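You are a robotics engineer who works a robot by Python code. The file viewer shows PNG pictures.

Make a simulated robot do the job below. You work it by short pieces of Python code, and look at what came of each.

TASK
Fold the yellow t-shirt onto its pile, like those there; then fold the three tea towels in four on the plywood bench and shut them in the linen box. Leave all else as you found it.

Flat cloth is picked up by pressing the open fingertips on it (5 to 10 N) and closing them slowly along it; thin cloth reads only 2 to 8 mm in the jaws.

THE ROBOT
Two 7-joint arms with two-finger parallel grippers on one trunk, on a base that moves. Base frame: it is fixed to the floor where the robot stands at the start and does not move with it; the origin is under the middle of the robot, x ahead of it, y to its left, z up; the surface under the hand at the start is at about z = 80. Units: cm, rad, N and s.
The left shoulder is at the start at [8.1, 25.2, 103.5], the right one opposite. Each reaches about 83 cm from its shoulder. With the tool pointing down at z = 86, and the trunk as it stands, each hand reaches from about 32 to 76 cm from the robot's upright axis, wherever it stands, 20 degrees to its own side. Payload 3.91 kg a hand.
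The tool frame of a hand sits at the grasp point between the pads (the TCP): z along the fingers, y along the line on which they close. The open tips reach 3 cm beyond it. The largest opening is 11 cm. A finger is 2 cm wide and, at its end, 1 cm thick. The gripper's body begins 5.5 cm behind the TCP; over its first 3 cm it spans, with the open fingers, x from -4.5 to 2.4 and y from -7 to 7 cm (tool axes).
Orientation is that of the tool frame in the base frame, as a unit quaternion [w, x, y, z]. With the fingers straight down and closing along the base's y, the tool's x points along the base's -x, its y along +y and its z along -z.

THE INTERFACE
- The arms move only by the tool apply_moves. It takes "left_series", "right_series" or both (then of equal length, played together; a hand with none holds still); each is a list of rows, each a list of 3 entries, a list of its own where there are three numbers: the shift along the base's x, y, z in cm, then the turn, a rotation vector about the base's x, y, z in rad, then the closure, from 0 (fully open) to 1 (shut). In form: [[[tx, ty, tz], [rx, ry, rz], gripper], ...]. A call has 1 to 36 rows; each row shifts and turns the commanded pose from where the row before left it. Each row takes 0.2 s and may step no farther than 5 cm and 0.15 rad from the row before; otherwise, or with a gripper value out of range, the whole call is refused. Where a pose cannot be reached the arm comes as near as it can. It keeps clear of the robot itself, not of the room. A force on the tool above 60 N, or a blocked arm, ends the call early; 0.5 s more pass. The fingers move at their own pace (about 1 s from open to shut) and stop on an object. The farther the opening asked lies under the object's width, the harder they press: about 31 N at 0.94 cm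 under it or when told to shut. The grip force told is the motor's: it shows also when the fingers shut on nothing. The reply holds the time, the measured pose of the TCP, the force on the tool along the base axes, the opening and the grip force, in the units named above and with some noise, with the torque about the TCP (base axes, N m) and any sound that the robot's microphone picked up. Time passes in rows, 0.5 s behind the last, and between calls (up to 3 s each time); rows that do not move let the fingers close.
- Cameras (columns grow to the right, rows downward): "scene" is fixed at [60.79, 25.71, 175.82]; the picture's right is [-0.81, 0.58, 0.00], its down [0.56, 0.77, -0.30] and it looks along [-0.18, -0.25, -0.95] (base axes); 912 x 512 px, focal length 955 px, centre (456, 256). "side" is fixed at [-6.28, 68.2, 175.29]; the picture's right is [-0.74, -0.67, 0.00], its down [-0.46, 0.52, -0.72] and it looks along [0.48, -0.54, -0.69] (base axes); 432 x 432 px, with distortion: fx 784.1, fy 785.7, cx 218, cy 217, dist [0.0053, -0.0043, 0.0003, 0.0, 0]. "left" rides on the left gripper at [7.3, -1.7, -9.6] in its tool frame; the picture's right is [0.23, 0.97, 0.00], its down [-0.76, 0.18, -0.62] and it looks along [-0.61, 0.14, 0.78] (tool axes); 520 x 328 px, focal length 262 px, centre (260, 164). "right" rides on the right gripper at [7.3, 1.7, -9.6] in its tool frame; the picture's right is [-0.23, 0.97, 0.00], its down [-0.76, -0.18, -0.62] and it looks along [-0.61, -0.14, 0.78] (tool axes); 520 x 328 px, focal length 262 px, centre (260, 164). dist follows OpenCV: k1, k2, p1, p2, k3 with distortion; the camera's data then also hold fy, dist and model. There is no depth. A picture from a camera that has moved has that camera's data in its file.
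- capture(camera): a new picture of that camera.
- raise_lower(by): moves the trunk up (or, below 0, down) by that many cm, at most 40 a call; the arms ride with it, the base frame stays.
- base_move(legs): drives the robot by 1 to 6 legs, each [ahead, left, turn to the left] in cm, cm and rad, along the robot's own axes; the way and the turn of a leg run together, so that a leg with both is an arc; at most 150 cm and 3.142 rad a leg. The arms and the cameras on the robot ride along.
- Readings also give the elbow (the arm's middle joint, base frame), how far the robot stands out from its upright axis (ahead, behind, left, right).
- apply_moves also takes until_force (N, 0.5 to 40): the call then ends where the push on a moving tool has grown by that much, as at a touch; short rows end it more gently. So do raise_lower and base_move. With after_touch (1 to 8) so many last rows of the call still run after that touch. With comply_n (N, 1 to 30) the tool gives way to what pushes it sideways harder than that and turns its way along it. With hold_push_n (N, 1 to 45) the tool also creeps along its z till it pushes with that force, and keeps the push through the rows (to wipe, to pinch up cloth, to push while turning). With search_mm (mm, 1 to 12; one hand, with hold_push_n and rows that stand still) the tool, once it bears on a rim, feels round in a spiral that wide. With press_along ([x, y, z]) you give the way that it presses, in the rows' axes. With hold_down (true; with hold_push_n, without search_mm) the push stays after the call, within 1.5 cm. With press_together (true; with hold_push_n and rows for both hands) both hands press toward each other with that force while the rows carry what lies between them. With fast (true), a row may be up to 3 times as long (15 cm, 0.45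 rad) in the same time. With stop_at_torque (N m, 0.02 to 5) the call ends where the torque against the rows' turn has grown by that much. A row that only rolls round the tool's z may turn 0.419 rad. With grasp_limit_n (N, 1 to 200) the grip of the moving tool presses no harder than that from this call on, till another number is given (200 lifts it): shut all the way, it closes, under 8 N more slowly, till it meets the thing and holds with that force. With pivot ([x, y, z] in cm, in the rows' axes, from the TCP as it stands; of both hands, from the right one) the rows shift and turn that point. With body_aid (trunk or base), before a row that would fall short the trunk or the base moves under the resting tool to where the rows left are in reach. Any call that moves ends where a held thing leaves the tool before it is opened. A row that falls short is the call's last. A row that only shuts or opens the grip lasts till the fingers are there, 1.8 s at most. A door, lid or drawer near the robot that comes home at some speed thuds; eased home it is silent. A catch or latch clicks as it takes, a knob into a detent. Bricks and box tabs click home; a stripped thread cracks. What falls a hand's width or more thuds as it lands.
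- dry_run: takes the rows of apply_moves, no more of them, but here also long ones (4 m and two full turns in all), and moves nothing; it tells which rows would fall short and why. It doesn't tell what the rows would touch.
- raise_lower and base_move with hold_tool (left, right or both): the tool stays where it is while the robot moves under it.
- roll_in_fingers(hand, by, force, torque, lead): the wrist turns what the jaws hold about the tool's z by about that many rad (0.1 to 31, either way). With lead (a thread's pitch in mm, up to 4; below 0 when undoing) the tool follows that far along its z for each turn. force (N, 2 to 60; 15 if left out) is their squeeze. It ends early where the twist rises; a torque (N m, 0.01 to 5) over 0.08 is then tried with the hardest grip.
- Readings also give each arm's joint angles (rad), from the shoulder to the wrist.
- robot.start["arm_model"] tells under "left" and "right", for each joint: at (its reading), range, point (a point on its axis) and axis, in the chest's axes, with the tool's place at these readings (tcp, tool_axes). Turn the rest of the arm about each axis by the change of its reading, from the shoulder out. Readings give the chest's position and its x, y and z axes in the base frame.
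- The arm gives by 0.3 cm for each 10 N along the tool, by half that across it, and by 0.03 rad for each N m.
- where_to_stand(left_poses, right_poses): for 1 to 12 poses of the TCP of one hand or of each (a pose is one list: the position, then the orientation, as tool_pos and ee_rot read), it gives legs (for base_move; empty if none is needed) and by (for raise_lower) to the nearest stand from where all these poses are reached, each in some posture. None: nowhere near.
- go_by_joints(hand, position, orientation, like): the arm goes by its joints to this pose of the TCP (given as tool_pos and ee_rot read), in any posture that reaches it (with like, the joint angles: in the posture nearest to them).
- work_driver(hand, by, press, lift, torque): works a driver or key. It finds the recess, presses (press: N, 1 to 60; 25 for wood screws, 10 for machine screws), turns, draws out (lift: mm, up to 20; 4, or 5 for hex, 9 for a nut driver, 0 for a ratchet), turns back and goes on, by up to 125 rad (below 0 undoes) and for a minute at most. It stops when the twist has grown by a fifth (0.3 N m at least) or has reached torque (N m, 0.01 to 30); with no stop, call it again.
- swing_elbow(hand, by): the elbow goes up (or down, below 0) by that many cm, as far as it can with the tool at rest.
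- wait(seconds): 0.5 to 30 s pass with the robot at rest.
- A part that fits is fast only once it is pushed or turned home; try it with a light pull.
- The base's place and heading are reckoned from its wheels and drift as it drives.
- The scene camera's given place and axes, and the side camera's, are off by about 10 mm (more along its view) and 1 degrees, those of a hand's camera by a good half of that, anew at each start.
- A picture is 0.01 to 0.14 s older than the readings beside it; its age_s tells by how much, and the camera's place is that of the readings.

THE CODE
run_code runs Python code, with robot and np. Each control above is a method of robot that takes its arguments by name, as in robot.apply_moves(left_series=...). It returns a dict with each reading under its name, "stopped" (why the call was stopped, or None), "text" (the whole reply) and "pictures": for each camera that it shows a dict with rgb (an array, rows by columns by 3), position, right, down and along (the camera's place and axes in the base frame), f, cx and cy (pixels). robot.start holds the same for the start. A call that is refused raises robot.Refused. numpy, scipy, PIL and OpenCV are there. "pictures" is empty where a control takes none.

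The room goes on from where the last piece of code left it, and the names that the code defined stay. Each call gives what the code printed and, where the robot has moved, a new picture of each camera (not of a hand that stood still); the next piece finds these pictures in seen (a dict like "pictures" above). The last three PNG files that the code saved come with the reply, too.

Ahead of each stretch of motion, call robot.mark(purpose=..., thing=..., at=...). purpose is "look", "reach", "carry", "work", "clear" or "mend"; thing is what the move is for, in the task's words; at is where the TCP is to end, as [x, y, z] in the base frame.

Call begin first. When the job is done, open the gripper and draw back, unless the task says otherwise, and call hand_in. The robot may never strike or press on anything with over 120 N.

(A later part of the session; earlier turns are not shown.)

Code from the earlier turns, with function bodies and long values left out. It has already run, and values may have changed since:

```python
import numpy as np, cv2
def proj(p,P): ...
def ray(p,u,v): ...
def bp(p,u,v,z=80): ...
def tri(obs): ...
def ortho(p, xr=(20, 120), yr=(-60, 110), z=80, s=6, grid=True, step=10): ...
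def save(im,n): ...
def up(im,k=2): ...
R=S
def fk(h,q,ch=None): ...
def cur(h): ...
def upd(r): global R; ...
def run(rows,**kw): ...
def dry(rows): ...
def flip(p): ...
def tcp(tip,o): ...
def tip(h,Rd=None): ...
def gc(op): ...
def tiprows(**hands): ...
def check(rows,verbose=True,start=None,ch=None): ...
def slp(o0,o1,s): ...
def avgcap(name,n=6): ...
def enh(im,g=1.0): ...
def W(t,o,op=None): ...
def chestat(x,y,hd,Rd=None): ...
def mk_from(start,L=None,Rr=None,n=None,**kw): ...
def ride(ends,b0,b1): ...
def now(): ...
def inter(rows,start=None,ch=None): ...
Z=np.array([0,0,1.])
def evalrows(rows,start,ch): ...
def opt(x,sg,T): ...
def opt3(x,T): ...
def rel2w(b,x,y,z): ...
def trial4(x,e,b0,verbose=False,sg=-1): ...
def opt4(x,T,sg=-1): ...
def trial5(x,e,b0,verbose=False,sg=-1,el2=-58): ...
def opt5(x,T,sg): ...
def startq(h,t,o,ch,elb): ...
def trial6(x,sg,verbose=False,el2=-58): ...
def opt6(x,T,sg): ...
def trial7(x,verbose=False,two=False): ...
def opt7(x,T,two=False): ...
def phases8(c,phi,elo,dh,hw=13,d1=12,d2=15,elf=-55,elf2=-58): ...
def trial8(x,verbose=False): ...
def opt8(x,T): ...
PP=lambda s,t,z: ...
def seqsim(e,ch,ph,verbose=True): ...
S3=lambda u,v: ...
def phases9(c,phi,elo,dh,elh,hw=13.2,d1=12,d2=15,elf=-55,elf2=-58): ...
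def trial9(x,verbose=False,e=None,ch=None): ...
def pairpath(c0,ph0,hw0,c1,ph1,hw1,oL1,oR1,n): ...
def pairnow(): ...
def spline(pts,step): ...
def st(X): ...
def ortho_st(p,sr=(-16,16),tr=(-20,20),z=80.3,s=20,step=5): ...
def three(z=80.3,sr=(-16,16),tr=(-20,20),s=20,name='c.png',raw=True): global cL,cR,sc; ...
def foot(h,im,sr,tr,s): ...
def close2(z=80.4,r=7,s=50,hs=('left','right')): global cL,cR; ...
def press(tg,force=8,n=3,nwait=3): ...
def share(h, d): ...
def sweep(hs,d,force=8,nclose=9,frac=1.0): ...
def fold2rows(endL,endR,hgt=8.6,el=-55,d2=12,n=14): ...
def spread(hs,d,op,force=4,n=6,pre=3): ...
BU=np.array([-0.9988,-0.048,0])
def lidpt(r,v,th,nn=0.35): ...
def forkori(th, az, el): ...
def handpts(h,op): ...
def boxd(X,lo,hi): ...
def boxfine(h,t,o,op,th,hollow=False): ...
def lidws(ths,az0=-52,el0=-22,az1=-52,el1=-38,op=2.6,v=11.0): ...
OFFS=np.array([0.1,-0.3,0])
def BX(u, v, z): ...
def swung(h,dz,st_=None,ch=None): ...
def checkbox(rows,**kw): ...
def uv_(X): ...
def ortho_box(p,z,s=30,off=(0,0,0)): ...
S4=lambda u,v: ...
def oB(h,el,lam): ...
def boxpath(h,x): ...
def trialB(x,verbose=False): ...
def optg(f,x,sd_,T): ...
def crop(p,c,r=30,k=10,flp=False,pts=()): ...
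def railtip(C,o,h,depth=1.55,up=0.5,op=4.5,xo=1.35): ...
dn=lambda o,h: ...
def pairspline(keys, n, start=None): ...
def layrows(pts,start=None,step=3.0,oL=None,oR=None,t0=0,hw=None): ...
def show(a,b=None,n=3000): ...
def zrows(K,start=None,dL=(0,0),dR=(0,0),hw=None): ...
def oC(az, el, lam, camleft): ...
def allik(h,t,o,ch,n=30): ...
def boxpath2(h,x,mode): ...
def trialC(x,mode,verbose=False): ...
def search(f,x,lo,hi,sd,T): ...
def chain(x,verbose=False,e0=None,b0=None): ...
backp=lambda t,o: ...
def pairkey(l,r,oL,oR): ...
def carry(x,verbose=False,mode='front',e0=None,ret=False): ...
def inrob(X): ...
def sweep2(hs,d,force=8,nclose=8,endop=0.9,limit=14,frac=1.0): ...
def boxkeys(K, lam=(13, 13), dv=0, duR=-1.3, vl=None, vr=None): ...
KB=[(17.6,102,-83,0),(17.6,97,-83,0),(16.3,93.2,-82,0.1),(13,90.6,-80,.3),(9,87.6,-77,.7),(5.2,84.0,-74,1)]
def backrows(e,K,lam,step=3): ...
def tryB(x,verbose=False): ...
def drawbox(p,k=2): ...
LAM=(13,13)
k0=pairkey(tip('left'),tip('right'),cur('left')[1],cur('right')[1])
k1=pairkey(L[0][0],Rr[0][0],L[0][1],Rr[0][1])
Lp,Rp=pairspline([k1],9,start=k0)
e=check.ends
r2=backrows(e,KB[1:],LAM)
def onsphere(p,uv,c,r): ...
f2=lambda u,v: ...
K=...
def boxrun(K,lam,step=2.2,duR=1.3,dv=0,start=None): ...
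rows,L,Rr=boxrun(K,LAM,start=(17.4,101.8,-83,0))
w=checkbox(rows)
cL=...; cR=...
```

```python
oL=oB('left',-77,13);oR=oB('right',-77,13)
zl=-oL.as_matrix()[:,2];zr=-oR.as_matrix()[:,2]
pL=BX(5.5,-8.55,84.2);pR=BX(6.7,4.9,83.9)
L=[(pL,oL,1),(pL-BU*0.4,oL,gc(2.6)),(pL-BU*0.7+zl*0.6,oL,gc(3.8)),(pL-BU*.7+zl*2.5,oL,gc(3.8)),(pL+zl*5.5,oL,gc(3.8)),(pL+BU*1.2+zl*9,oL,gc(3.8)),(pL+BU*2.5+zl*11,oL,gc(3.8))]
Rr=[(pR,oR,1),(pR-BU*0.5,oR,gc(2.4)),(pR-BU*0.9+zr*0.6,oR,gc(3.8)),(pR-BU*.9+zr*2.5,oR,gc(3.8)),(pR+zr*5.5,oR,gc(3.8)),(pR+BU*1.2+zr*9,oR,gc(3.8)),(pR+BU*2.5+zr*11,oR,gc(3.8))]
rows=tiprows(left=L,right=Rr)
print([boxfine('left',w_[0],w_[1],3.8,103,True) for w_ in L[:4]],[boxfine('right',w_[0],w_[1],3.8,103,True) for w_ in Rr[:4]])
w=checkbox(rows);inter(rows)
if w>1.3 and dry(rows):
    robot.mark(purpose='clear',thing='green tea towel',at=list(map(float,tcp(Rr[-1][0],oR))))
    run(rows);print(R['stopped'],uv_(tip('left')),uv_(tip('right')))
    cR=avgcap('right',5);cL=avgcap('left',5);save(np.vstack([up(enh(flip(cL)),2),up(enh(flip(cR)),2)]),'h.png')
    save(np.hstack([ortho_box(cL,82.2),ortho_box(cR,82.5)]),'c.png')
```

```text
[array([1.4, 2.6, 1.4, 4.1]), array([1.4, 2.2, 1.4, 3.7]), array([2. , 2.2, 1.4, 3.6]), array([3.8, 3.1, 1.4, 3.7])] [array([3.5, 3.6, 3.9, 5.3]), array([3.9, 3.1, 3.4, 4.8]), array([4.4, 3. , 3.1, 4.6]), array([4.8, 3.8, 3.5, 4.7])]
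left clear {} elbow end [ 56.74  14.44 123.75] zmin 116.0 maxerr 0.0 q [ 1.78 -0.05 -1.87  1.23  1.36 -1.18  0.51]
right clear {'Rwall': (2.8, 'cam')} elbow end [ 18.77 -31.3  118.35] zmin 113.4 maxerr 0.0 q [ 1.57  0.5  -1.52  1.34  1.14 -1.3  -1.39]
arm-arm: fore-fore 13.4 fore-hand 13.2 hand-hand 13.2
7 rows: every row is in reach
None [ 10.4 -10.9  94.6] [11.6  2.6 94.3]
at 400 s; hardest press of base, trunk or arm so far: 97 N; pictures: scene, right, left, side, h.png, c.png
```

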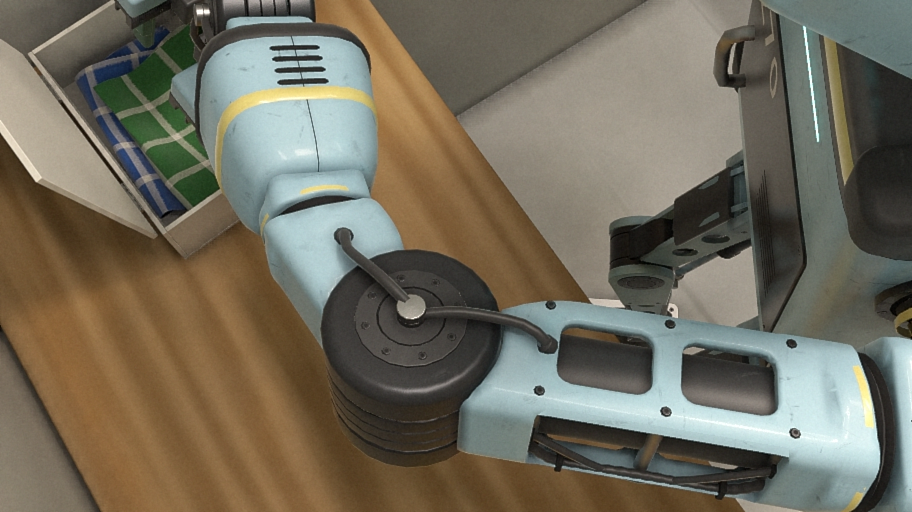

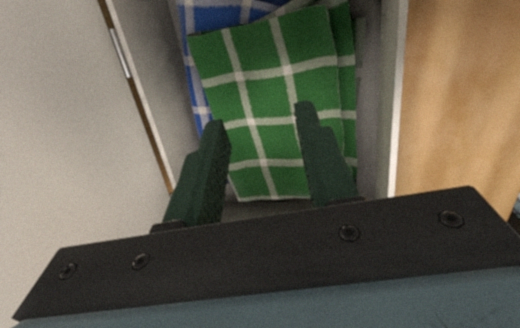

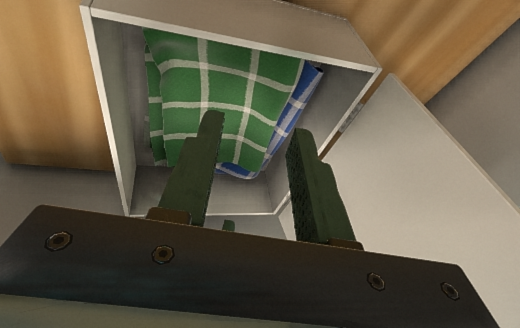

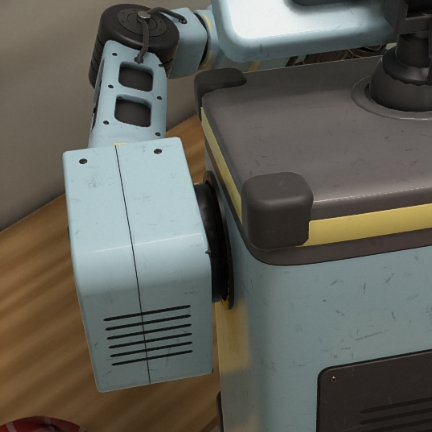

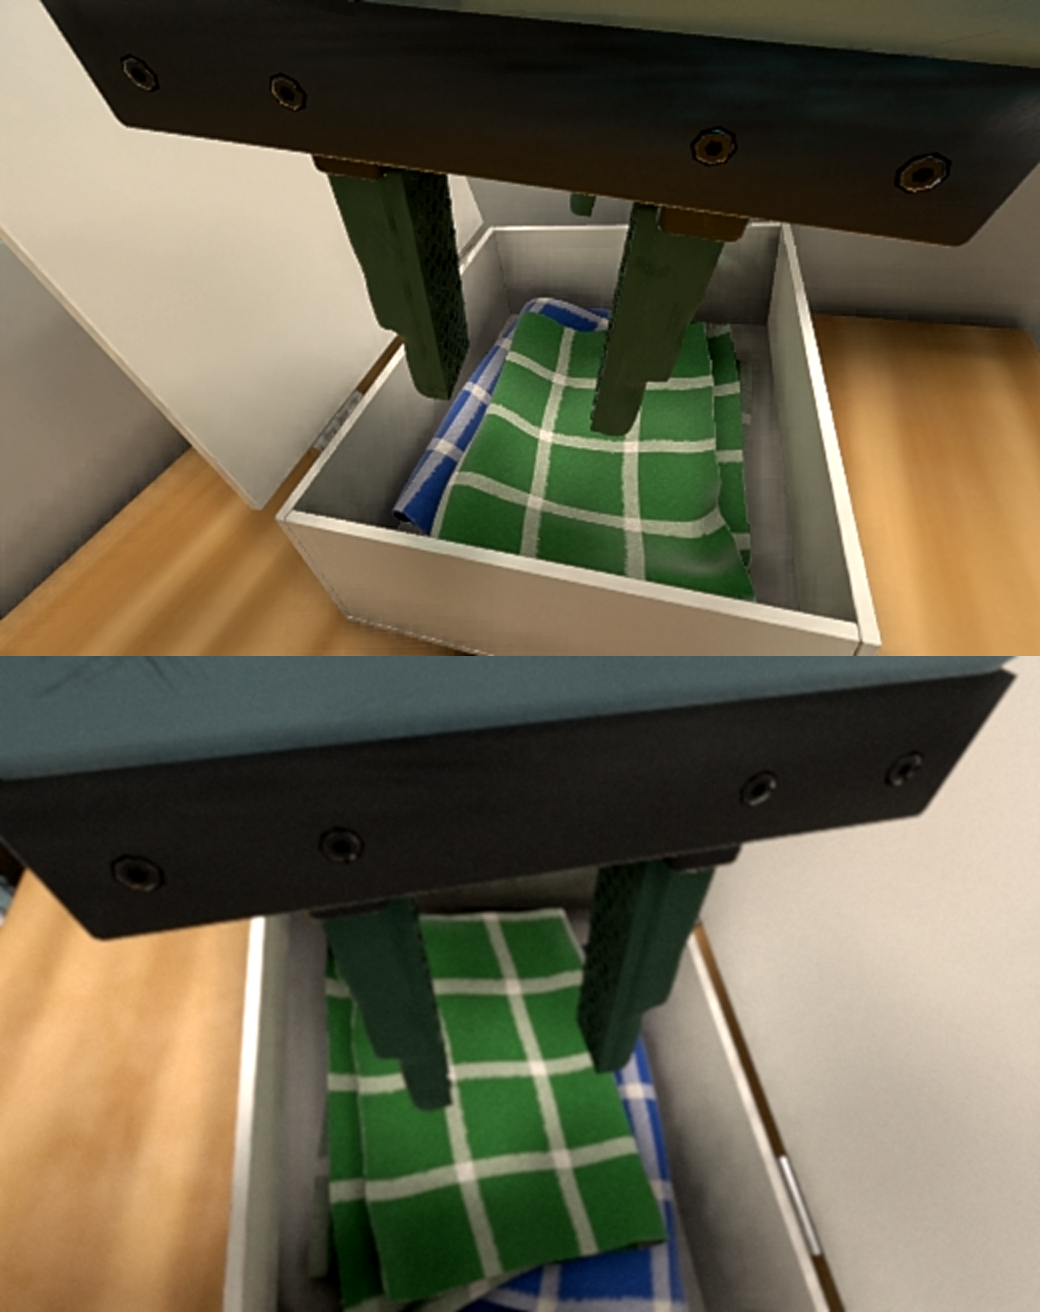

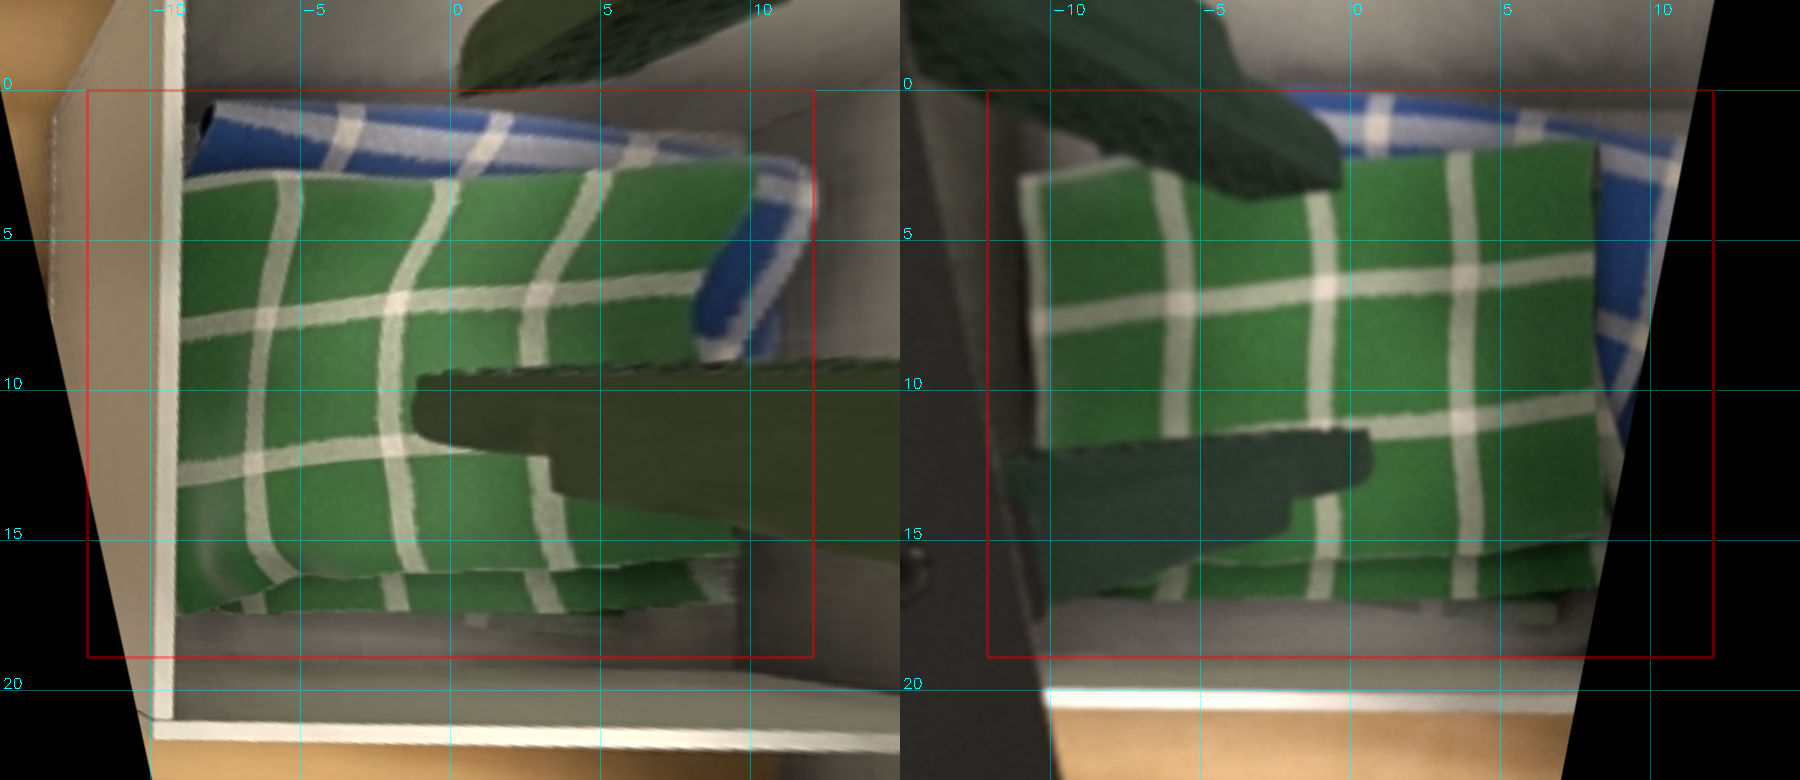

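```python
pics={}
def scan(name,o,depth=0):
    if isinstance(o,dict):
        if 'rgb' in o and 'position' in o: pics[name]=o;return
        if depth<3:
            for k,v in list(o.items())[:40]: scan(name+'['+repr(k)+']',v,depth+1)
    elif isinstance(o,(list,tuple)) and depth<2 and len(o)<30:
        for i,v in enumerate(o): scan(name+'[%d]'%i,v,depth+1)
for k,v in list(globals().items()):
    if k not in('pics','linecache','__builtins__'): scan(k,v)
scan('start',robot.start)
good=[];seenid=set()
for k,p in pics.items():
    if id(p['rgb']) in seenid: continue
    seenid.add(id(p['rgb']));im=np.asarray(p['rgb']).astype(int)
    red=((im[...,0]>2.2*im[...,1])&(im[...,0]>2.0*im[...,2])&(im[...,0]>50)).sum()
    uv,d=proj(p,[50,52,82])
    if red>500 and d>0: good.append((int(red),k));print(k,red,np.round(uv),round(float(d)),np.round(p['position']))
```

```text
S['pictures']['left'] 7833 [370. 103.] 32 [ 40.  36. 111.]
PL1 788 [ 306. -106.] 20 [ 50.  49. 111.]
PLpile 8336 [451. 103.] 29 [ 65.  32. 109.]
PLtop 6550 [-12. 109.] 26 [ 71.  61. 112.]
PLpile2 6820 [472.  10.] 25 [ 61.  35. 110.]
sL[0] 512 [-14. 477.] 101 [ -6.  68. 176.]
at 400 s; hardest press of base, trunk or arm so far: 97 N; pictures: none, as the robot has not moved
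```

```python
ks=["S['pictures']['left']",'PLpile','PLtop','PLpile2']
ims=[up(enh(pics[k]['rgb']),2) for k in ks]
save(np.vstack([np.hstack(ims[:2]),np.hstack(ims[2:])]),'a.png')
os_=[enh(np.asarray(ortho(pics[k],(32,70),(32,72),81,s=20,step=5))) for k in ks]
save(np.vstack([np.hstack(os_[:2]),np.hstack(os_[2:])]),'b.png')
```

```text
at 400 s; hardest press of base, trunk or arm so far: 97 N; pictures: b.png
```

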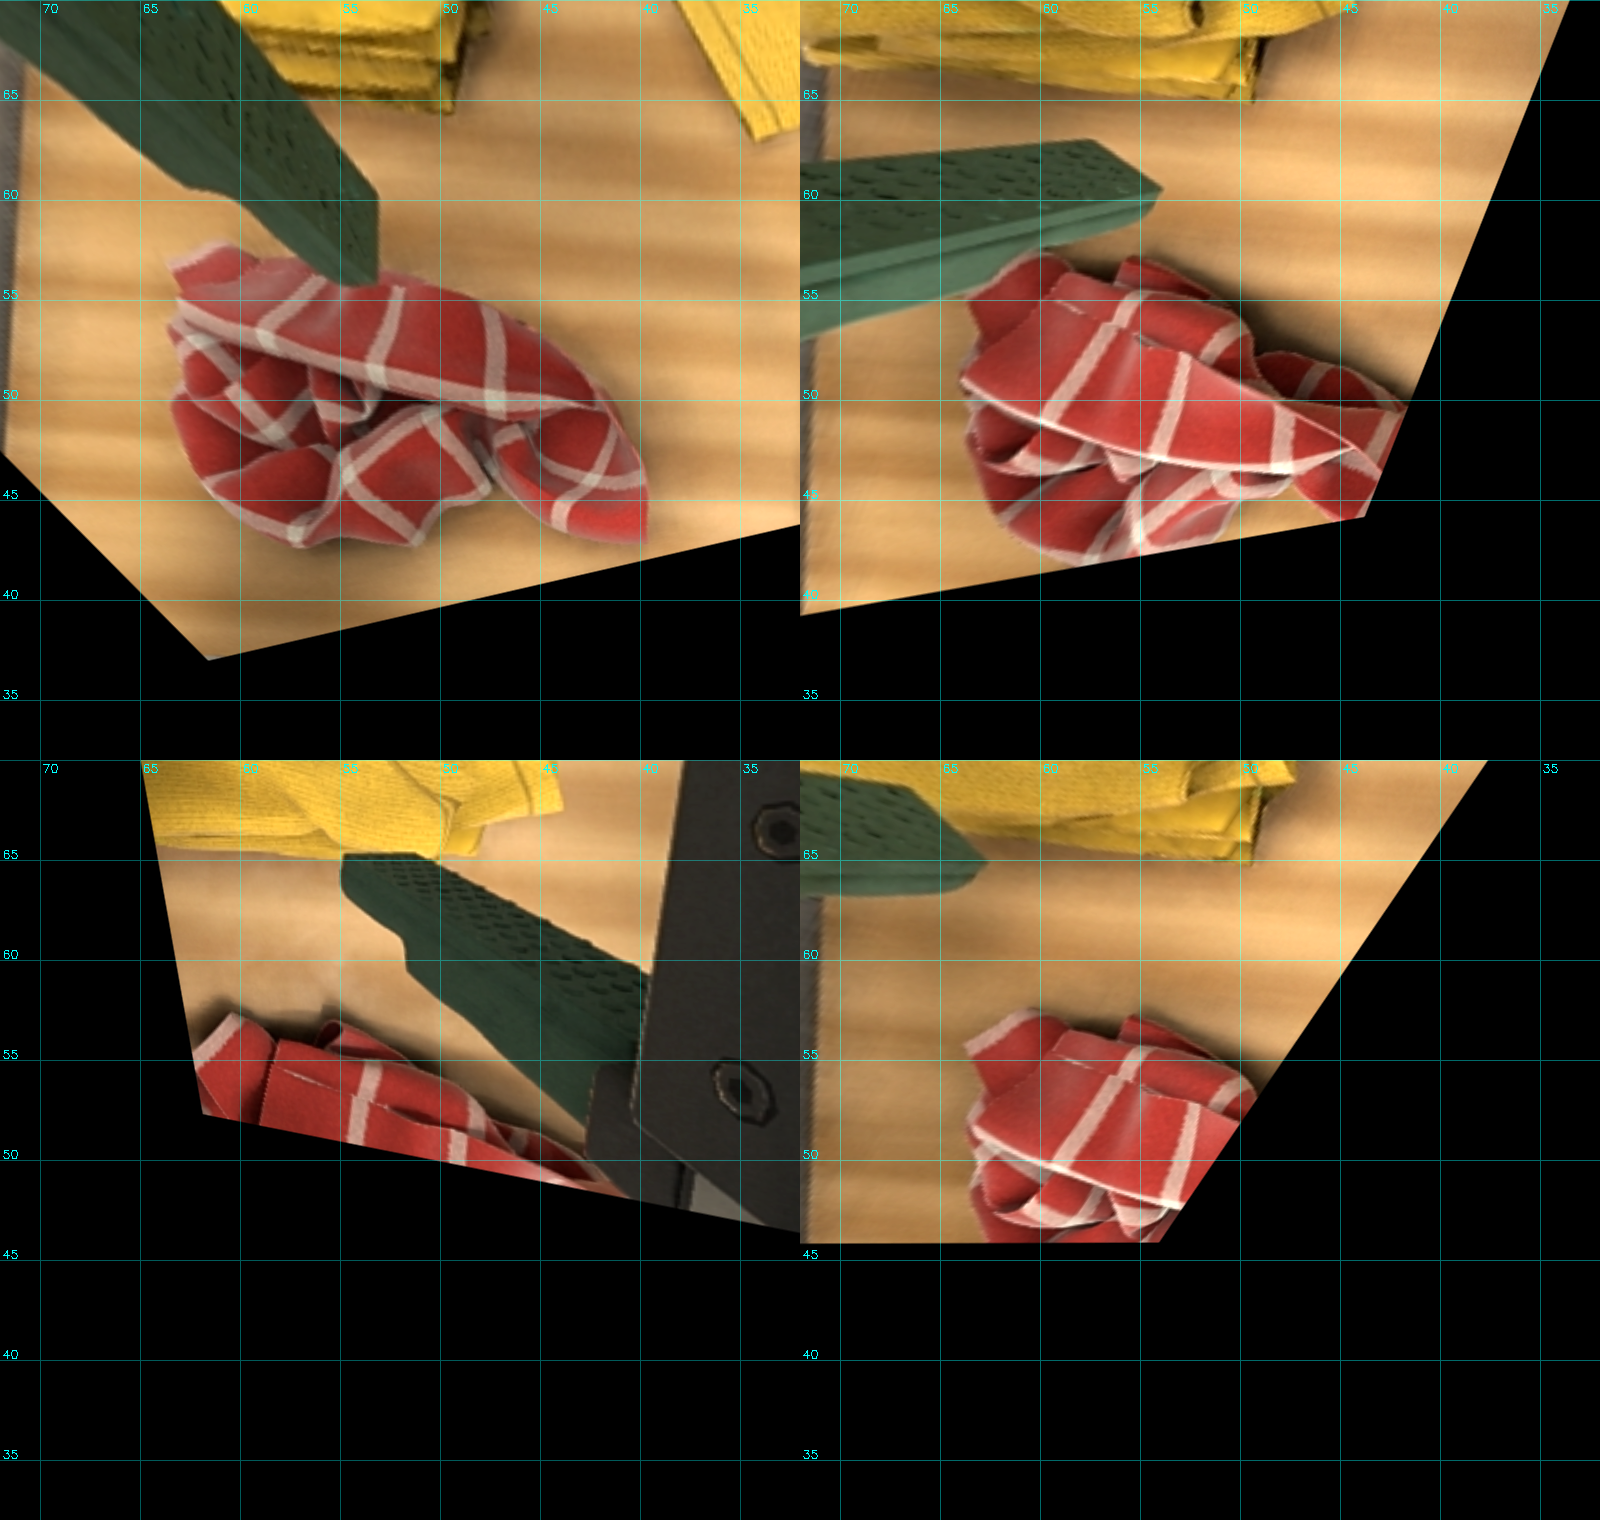

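```python
def cropred(p,k=6,pad=12):
    im=np.asarray(p['rgb']).astype(int);m=((im[...,0]>2.2*im[...,1])&(im[...,0]>2.0*im[...,2])&(im[...,0]>50)).astype('u1')
    n,lab,stt,_=cv2.connectedComponentsWithStats(cv2.dilate(m,np.ones((9,9),'u1')));i=1+np.argmax(stt[1:,4]);x,y,w,h=stt[i,:4]
    x0,y0=max(0,x-pad),max(0,y-pad);print('crop origin',x0,y0,'k',k)
    return up(enh(p['rgb'][y0:y+h+pad,x0:x+w+pad]),k),(x0,y0)
for i,k in enumerate(ks[:3]): save(cropred(pics[k],7)[0],'r%d.png'%i)
```

```text
crop origin 267 0 k 7
crop origin 369 0 k 7
crop origin 0 0 k 7
at 400 s; hardest press of base, trunk or arm so far: 97 N; pictures: r0.png, r1.png, r2.png
```

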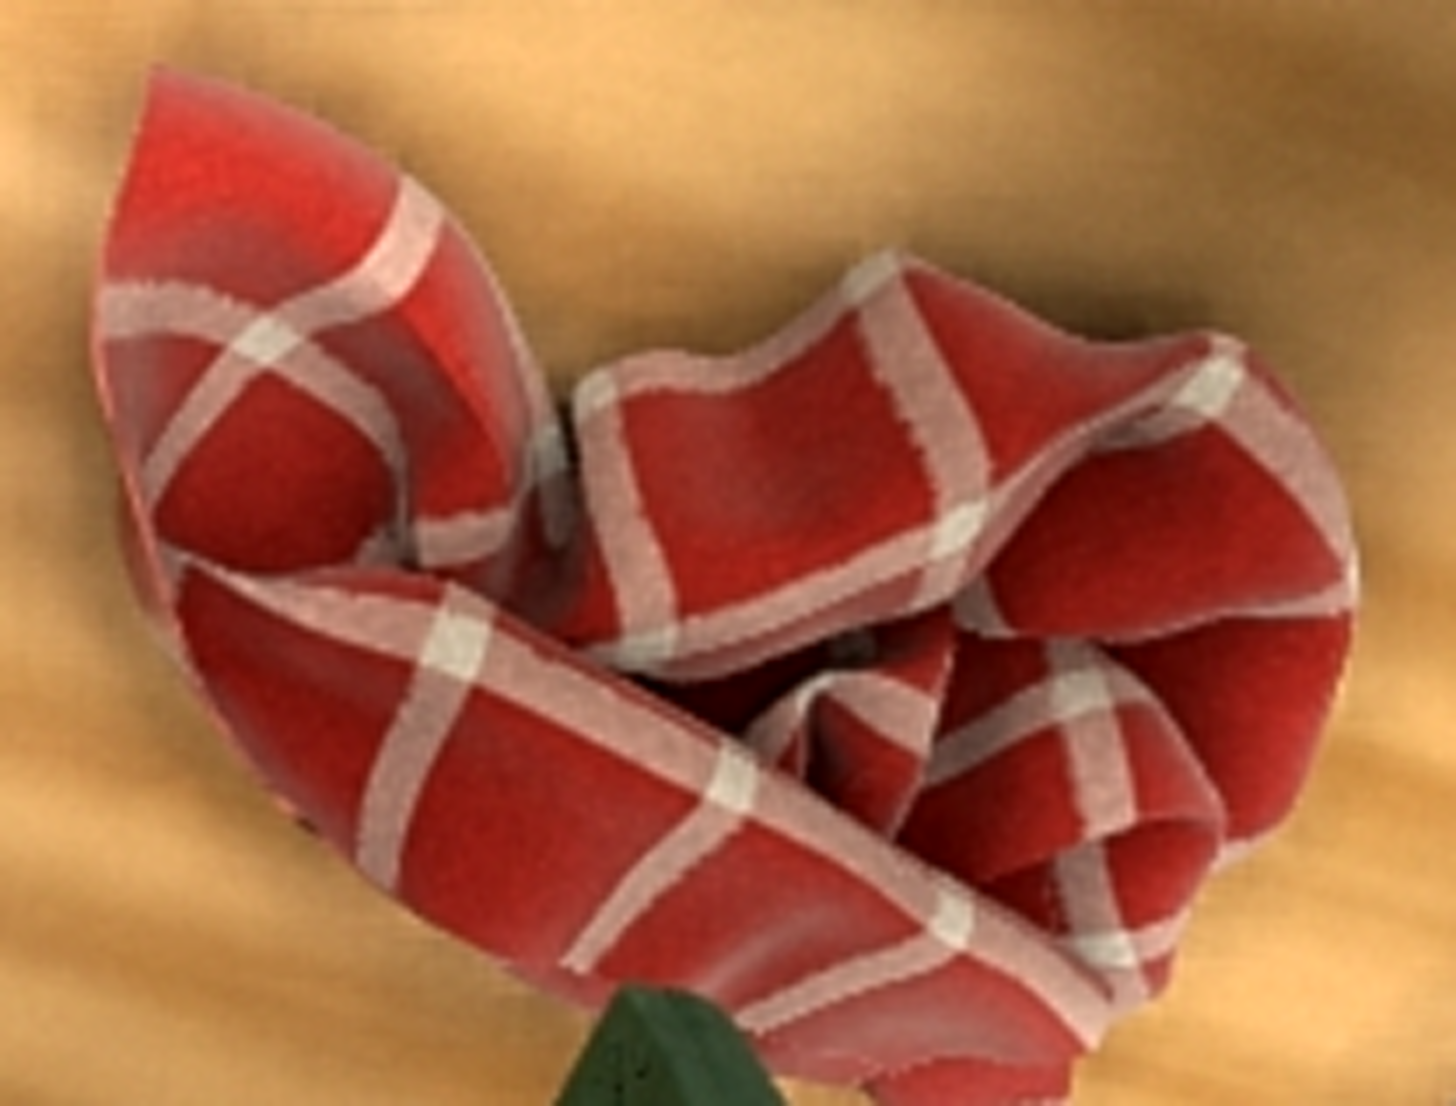

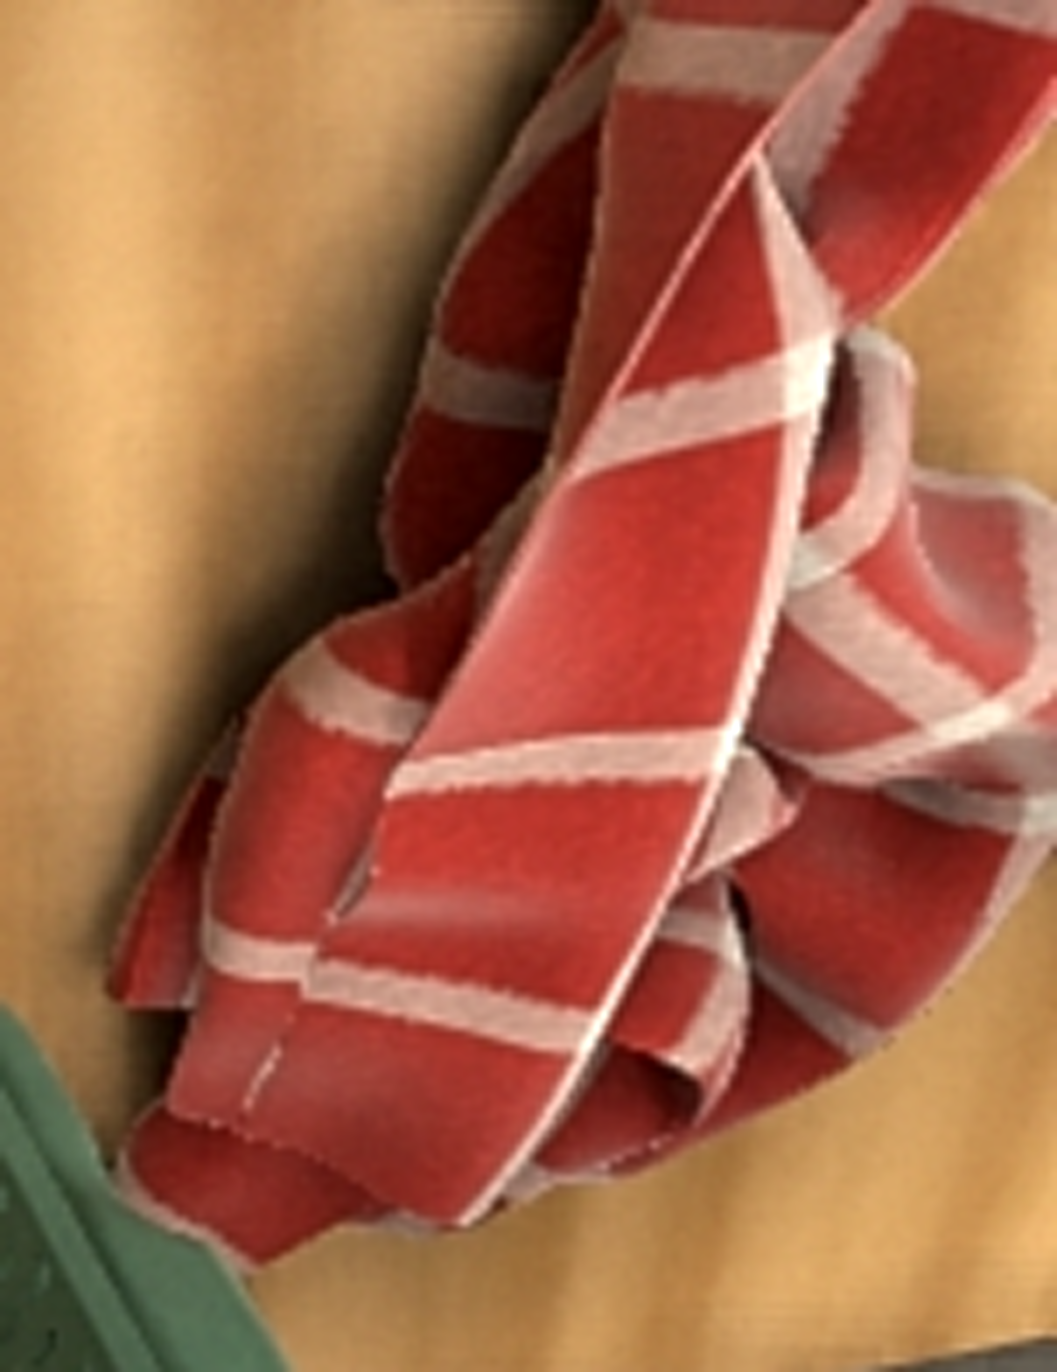

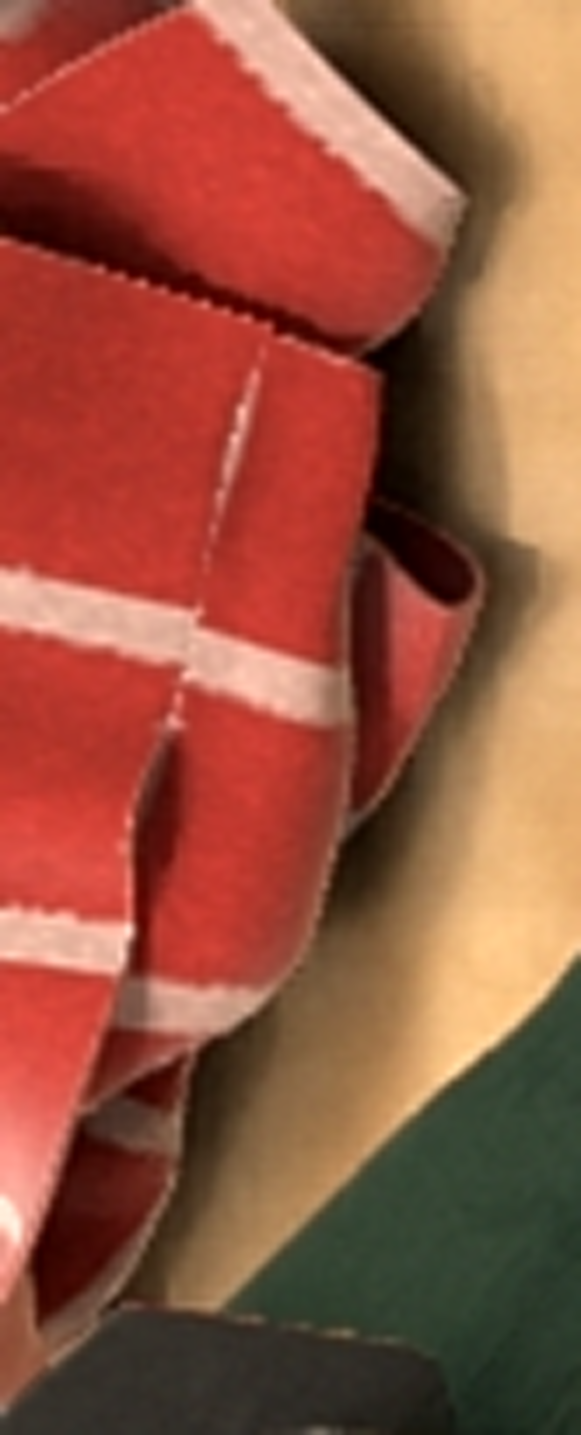

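```python
p0,p1,p2,p3=[pics[k] for k in ks]
c0=lambda u,v:(p0,267+(u-3)/7,(v-3)/7);c1=lambda u,v:(p1,369+(u-3)/7,(v-3)/7);c2=lambda u,v:(p2,(u-3)/7,(v-3)/7)
for nm,obs in(('C11',[c1(250,1110),c2(264,332)]),('fold2',[c1(170,1112),c2(380,372)]),('s1',[c1(305,975),c2(192,640),c0(735,1025)]),('s2',[c1(390,780),c2(130,930),c0(575,968)]),('s3',[c1(575,465),c0(378,878)]),('s4',[c1(755,152),c0(172,555)]),('Bfold',[c1(460,1222),c0(1092,1048)]),('C10',[c1(255,1268),c2(195,5)]),('x1',[c1(810,375),c0(455,645)]),('x2',[c1(718,748),c0(732,780)])):
    print(nm,*tri(obs))
for z in(81,82,83,84): print(z,bp(*c0(155,68),z),bp(*c0(100,310),z))
def tryR(x,verbose=False):
    base=x[:3];ch=chestat(*base);e={};er=0
    T={'left':(np.array([53.5,58,81.]),oC(-13,x[7],x[5],True)),'right':(np.array([44,40.5,80.5]),oC(x[6],-90,0,False))}
    for h,el in(('left',x[3]),('right',x[4])):
        t,o=T[h];q,k=startq(h,t,o,ch,el);er+=k;e[h]=(tcp(t,o),o,q)
    r=mk_from(e,L=[W(T['left'][0]+[0,-4,14],T['left'][1])],Rr=[W(T['right'][0]+[3,-6,14],T['right'][1])],step=8);m,e2=evalrows(r,e,ch)
    if verbose: print(er,m,[np.round(v[2],2) for v in e.values()],[np.round(fk(h,v[2],ch)[2][3]) for h,v in e.items()])
    return min(0,m['clr'][0]-2.5)*0.8+min(0,m['ff']-14)*0.5+min(0,m['lim']-0.12)*8-m['err']-er+4*min(0,min(v[2][3] for v in e.values())-0.65)
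xr=search(tryR,[10,26,.2,105,112,-5,-70,-88],[-5,10,-.3,92,92,-15,-100,-93],[16,36,.8,140,140,5,-40,-80],[2,2,.08,4,4,3,8,3],70);tryR(xr,True)
```

```text
C11 [55.22 58.42 81.91] [0.02, 0.02]
fold2 [56.51 58.1  81.75] [0.07, 0.07]
s1 [54.73 54.36 83.41] [0.05, 0.24, 0.2]
s2 [53.77 50.46 84.22] [0.08, 0.23, 0.19]
s3 [52.22 45.61 85.68] [0.16, 0.16]
s4 [49.06 42.39 83.4 ] [0.86, 0.86]
Bfold [53.03 59.45 84.99] [0.04, 0.04]
C10 [55.43 62.14 82.44] [0.1, 0.1]
x1 [48.82 45.96 84.45] [0.02, 0.02]
x2 [49.75 50.91 84.99] [0.05, 0.05]
81 [42.89 39.7  81.  ] [46.18 39.82 81.  ]
82 [42.78 39.57 82.  ] [45.96 39.68 82.  ]
83 [42.67 39.43 83.  ] [45.74 39.55 83.  ]
84 [42.55 39.3  84.  ] [45.52 39.41 84.  ]
search 127 -0.0 [  3.93  19.34   0.3  107.05 113.08  -8.41 -64.38 -91.1 ]
1.0671107398678404e-05 {'err': np.float64(0.0), 'clr': (5.9, 'lelb/Lwall'), 'ff': np.float64(16.2), 'lim': 0.15} [array([ 1.16,  0.27, -0.98,  0.91,  0.73, -1.51, -1.6 ]), array([ 1.43, -0.14, -1.81,  1.03,  1.38, -1.24,  1.09])] [array([ 23.,  58., 107.]), array([ 40.,  12., 113.])]
at 400 s; hardest press of base, trunk or arm so far: 97 N; pictures: none, as the robot has not moved
```

```python
def legs_for(poses,b=None):
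    b=np.array(R['robot x, y, heading']) if b is None else np.array(b);legs=[]
    for x,y,hd in poses:
        dh=hd-b[2];d=np.array([x,y])-b[:2];a=b[2]+dh/2;k=(dh/2)/np.sin(dh/2) if abs(dh)>1e-3 else 1
        legs.append([float(k*(d[0]*np.cos(a)+d[1]*np.sin(a))),float(k*(-d[0]*np.sin(a)+d[1]*np.cos(a))),float(dh)]);b=np.array([x,y,hd])
    return legs
def ridecheck(legs,e0=None,b0=None):
    b=np.array(R['robot x, y, heading']) if b0 is None else np.array(b0);b0=b.copy();e0=e0 or now();worst={}
    for A,Lf,T in legs:
        for i in range(12):
            a=b[2]+T/24;b=b+[(A*np.cos(a)-Lf*np.sin(a))/12,(A*np.sin(a)+Lf*np.cos(a))/12,T/12]
            e=ride(e0,b0,b);m,_=evalrows({h+'_series':[[[0,0,0],[0,0,0],1]] for h in e},e,chestat(*b))
            worst[m['clr'][1]]=min(worst.get(m['clr'][1],99),m['clr'][0])
    print('ride end',np.round(b,2),worst,{h:np.round(v[0],1) for h,v in e.items()});return e,min(worst.values())
ST3=np.array([4.5,19.5,0.28])
ridecheck(legs_for([ST3]))
e3,w=ridecheck(legs_for([(10.5,19.6,-.55),ST3]))
```

```text
ride end [ 4.5  19.5   0.28] {'rbody/lid': 0.0, 'rcam/lid': -0.5, 'rfore2/lid': 11.3, 'rbody/back': 13.3, 'rcam/back': 14.0} {'left': array([57.2, 27. , 97.4]), 'right': array([67.6, 18.3, 97.2])}
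ride end [ 4.5  19.5   0.28] {'relb/Rwall': 4.8, 'rbody/lid': 1.2, 'rcam/lid': 1.8, 'rfore2/lid': 12.4, 'rbody/back': 14.2, 'rcam/back': 14.4} {'left': array([57.2, 27. , 97.4]), 'right': array([67.6, 18.3, 97.2])}
at 400 s; hardest press of base, trunk or arm so far: 97 N; pictures: none, as the robot has not moved
```

```python
legs=legs_for([(6.5,19.8,-.52),ST3]);e3,w=ridecheck(legs)
if w>2.5:
    robot.mark(purpose='reach',thing='red tea towel',at=[44.,40.5,84.])
    upd(robot.base_move(legs=legs));print(R['stopped'],R['robot x, y, heading'],tip('left'),tip('right'))
    cR=avgcap('right',5);cL=avgcap('left',5);sd=avgcap('side',5);sc=avgcap('scene',5)
    save(np.vstack([up(enh(flip(cL)),2),up(enh(flip(cR)),2)]),'h.png');save(np.hstack([ortho_box(sc,82.5,off=OFFS),cv2.resize(enh(sd['rgb']),(780,780),interpolation=cv2.INTER_CUBIC)]),'c.png')
```

```text
ride end [ 4.5  19.5   0.28] {'relb/Rwall': 4.8, 'rbody/lid': 3.6, 'rcam/lid': 3.3, 'rfore2/lid': 12.9, 'rbody/back': 14.8, 'rcam/back': 14.4} {'left': array([57.2, 27. , 97.4]), 'right': array([67.6, 18.3, 97.2])}
None [4.69, 19.07, 0.28] [58.03 27.31 94.63] [68.46 18.72 94.44]
at 403 s; hardest press of base, trunk or arm so far: 97 N; pictures: scene, right, left, side, h.png, c.png
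```

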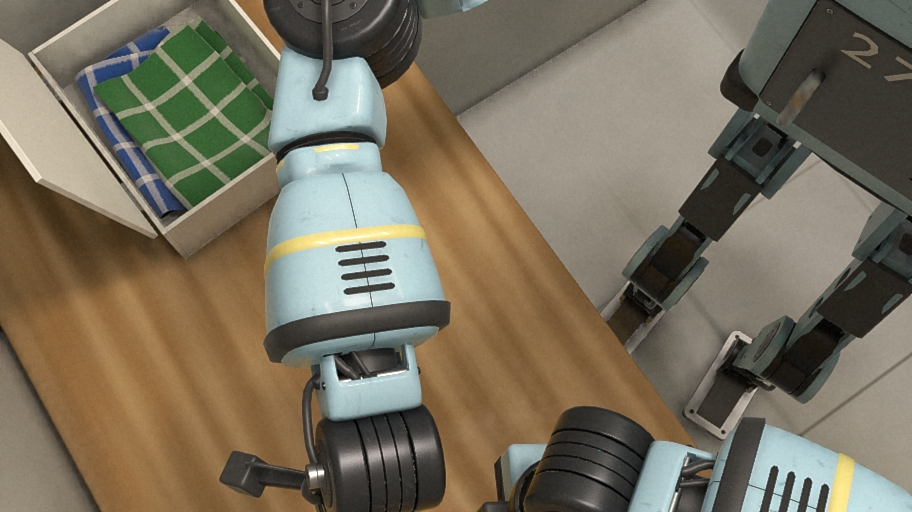

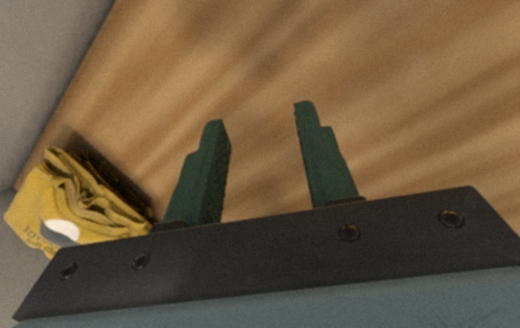

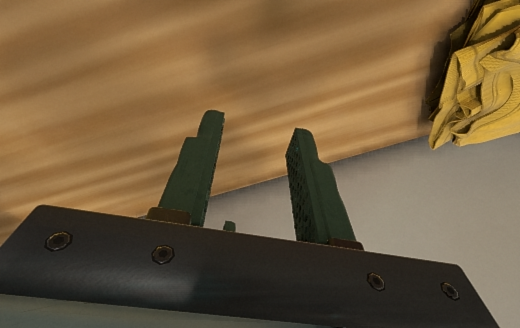

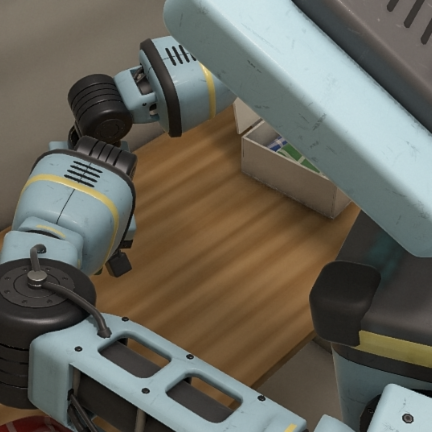

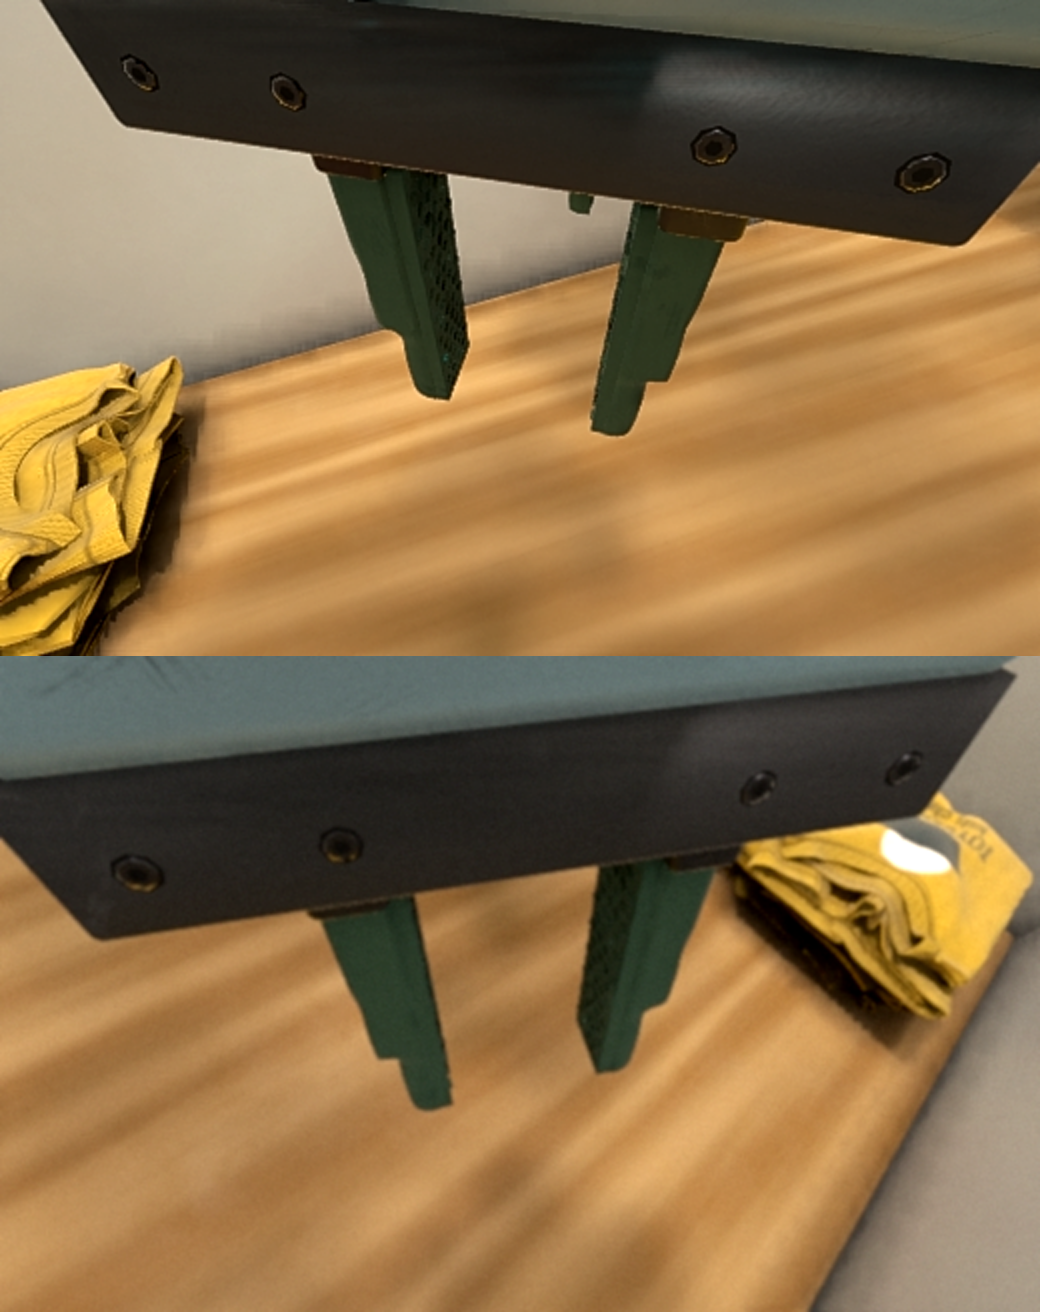

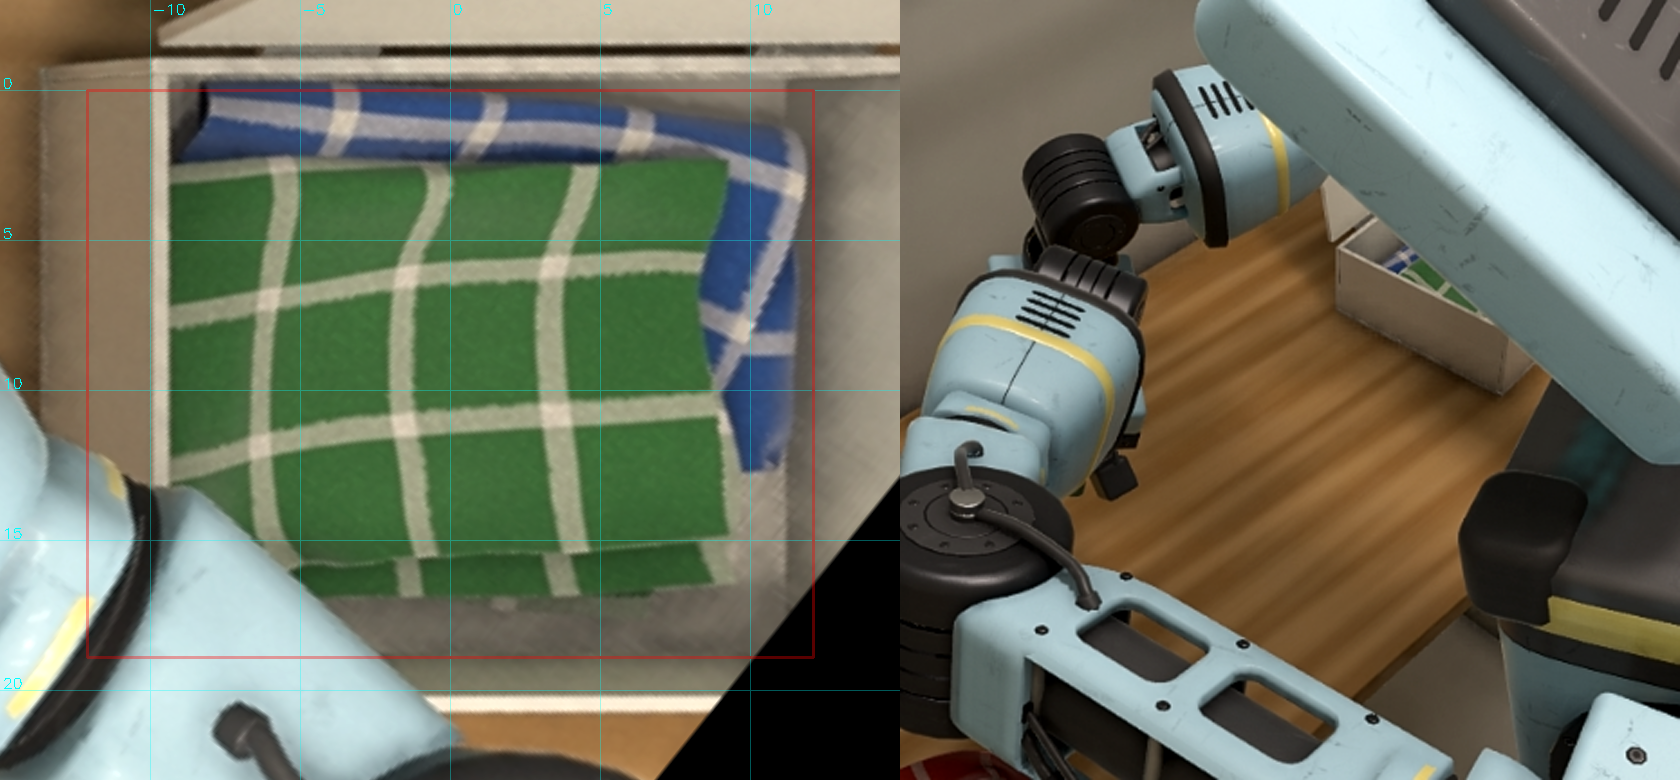

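```python
oLl=oC(-5,-88,-6,True);oRl=oC(-25,-88,-14,False)
for dz in(0,-10,-16):
    e=now()
    if dz: e['left']=swung('left',dz)
    r=mk_from(e,L=[W([57,41,95],slp(cur('left')[1],oLl,.55)),W([54.5,55.5,90],oLl,3.2)],Rr=[W([57,25,92],slp(cur('right')[1],oRl,.55)),W([44.5,35,86.5],oRl,3.2)],step=3.5,rstep=.13)
    print(dz,fk('left',e['left'][2])[2][3]);check(r,start=e);inter(r,e);e2=dict(check.ends)
    r=mk_from(e2,L=[W([54.3,57.5,80.5],oC(-13,-90,-8,True))],Rr=[W([44,40.5,80.5],oC(-70,-90,0,False))]);check(r,start=e2)
```

```text
0 [ 32.29  48.94 123.86]
left clear {'Lwall': (2.1, 'elb')} elbow end [ 26.33  63.41 122.33] zmin 122.3 maxerr 0.0 q [ 1.73  0.43 -1.93  1.18  1.57 -1.22 -1.16]
right clear {} elbow end [ 41.96  -0.35 107.92] zmin 107.9 maxerr 0.0 q [ 1.23  0.21 -1.44  1.64  0.9  -1.42  0.55]
arm-arm: fore-fore 13.5 fore-hand 13.3 hand-hand 13.3
left clear {'Lwall': (2.3, 'elb')} elbow end [ 27.02  60.81 116.63] zmin 116.6 maxerr 0.0 q [ 1.56  0.34 -1.97  0.95  1.53 -1.09 -1.38]
right clear {} elbow end [ 36.79  10.75 106.33] zmin 106.2 maxerr 0.0 q [ 1.15 -0.16 -1.34  1.02  0.89 -1.51  1.06]
-10 [ 30.56  48.84 113.86]
left clear {'Lwall': (1.9, 'elb')} elbow end [ 24.71  63.68 115.59] zmin 114.1 maxerr 0.0 q [ 1.47  0.45 -1.43  1.18  1.21 -1.48 -1.21]
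right clear {} elbow end [ 41.96  -0.35 107.92] zmin 107.9 maxerr 0.0 q [ 1.23  0.21 -1.44  1.64  0.9  -1.42  0.55]
arm-arm: fore-fore 13.5 fore-hand 13.3 hand-hand 13.3
left clear {'Lwall': (2.1, 'elb')} elbow end [ 24.96  61.06 111.72] zmin 111.7 maxerr 0.0 q [ 1.35  0.37 -1.5   0.95  1.15 -1.3  -1.43]
right clear {} elbow end [ 36.79  10.75 106.33] zmin 106.2 maxerr 0.0 q [ 1.15 -0.16 -1.34  1.02  0.89 -1.51  1.06]
-16 [ 28.23  45.08 107.86]
left clear {'Lwall': (4.0, 'elb')} elbow end [ 23.87  61.69 110.48] zmin 108.0 maxerr 0.0 q [ 1.26  0.39 -1.04  1.18  0.91 -1.66 -1.31]
right clear {} elbow end [ 41.96  -0.35 107.92] zmin 107.9 maxerr 0.0 q [ 1.23  0.21 -1.44  1.64  0.9  -1.42  0.55]
arm-arm: fore-fore 13.5 fore-hand 13.3 hand-hand 13.3
left clear {'Lwall': (4.1, 'elb')} elbow end [ 23.69  59.6  107.91] zmin 107.9 maxerr 0.0 q [ 1.19  0.33 -1.12  0.95  0.85 -1.44 -1.53]
right clear {} elbow end [ 36.79  10.75 106.33] zmin 106.2 maxerr 0.0 q [ 1.15 -0.16 -1.34  1.02  0.89 -1.51  1.06]
at 403 s; hardest press of base, trunk or arm so far: 97 N; pictures: none, as the robot has not moved
```

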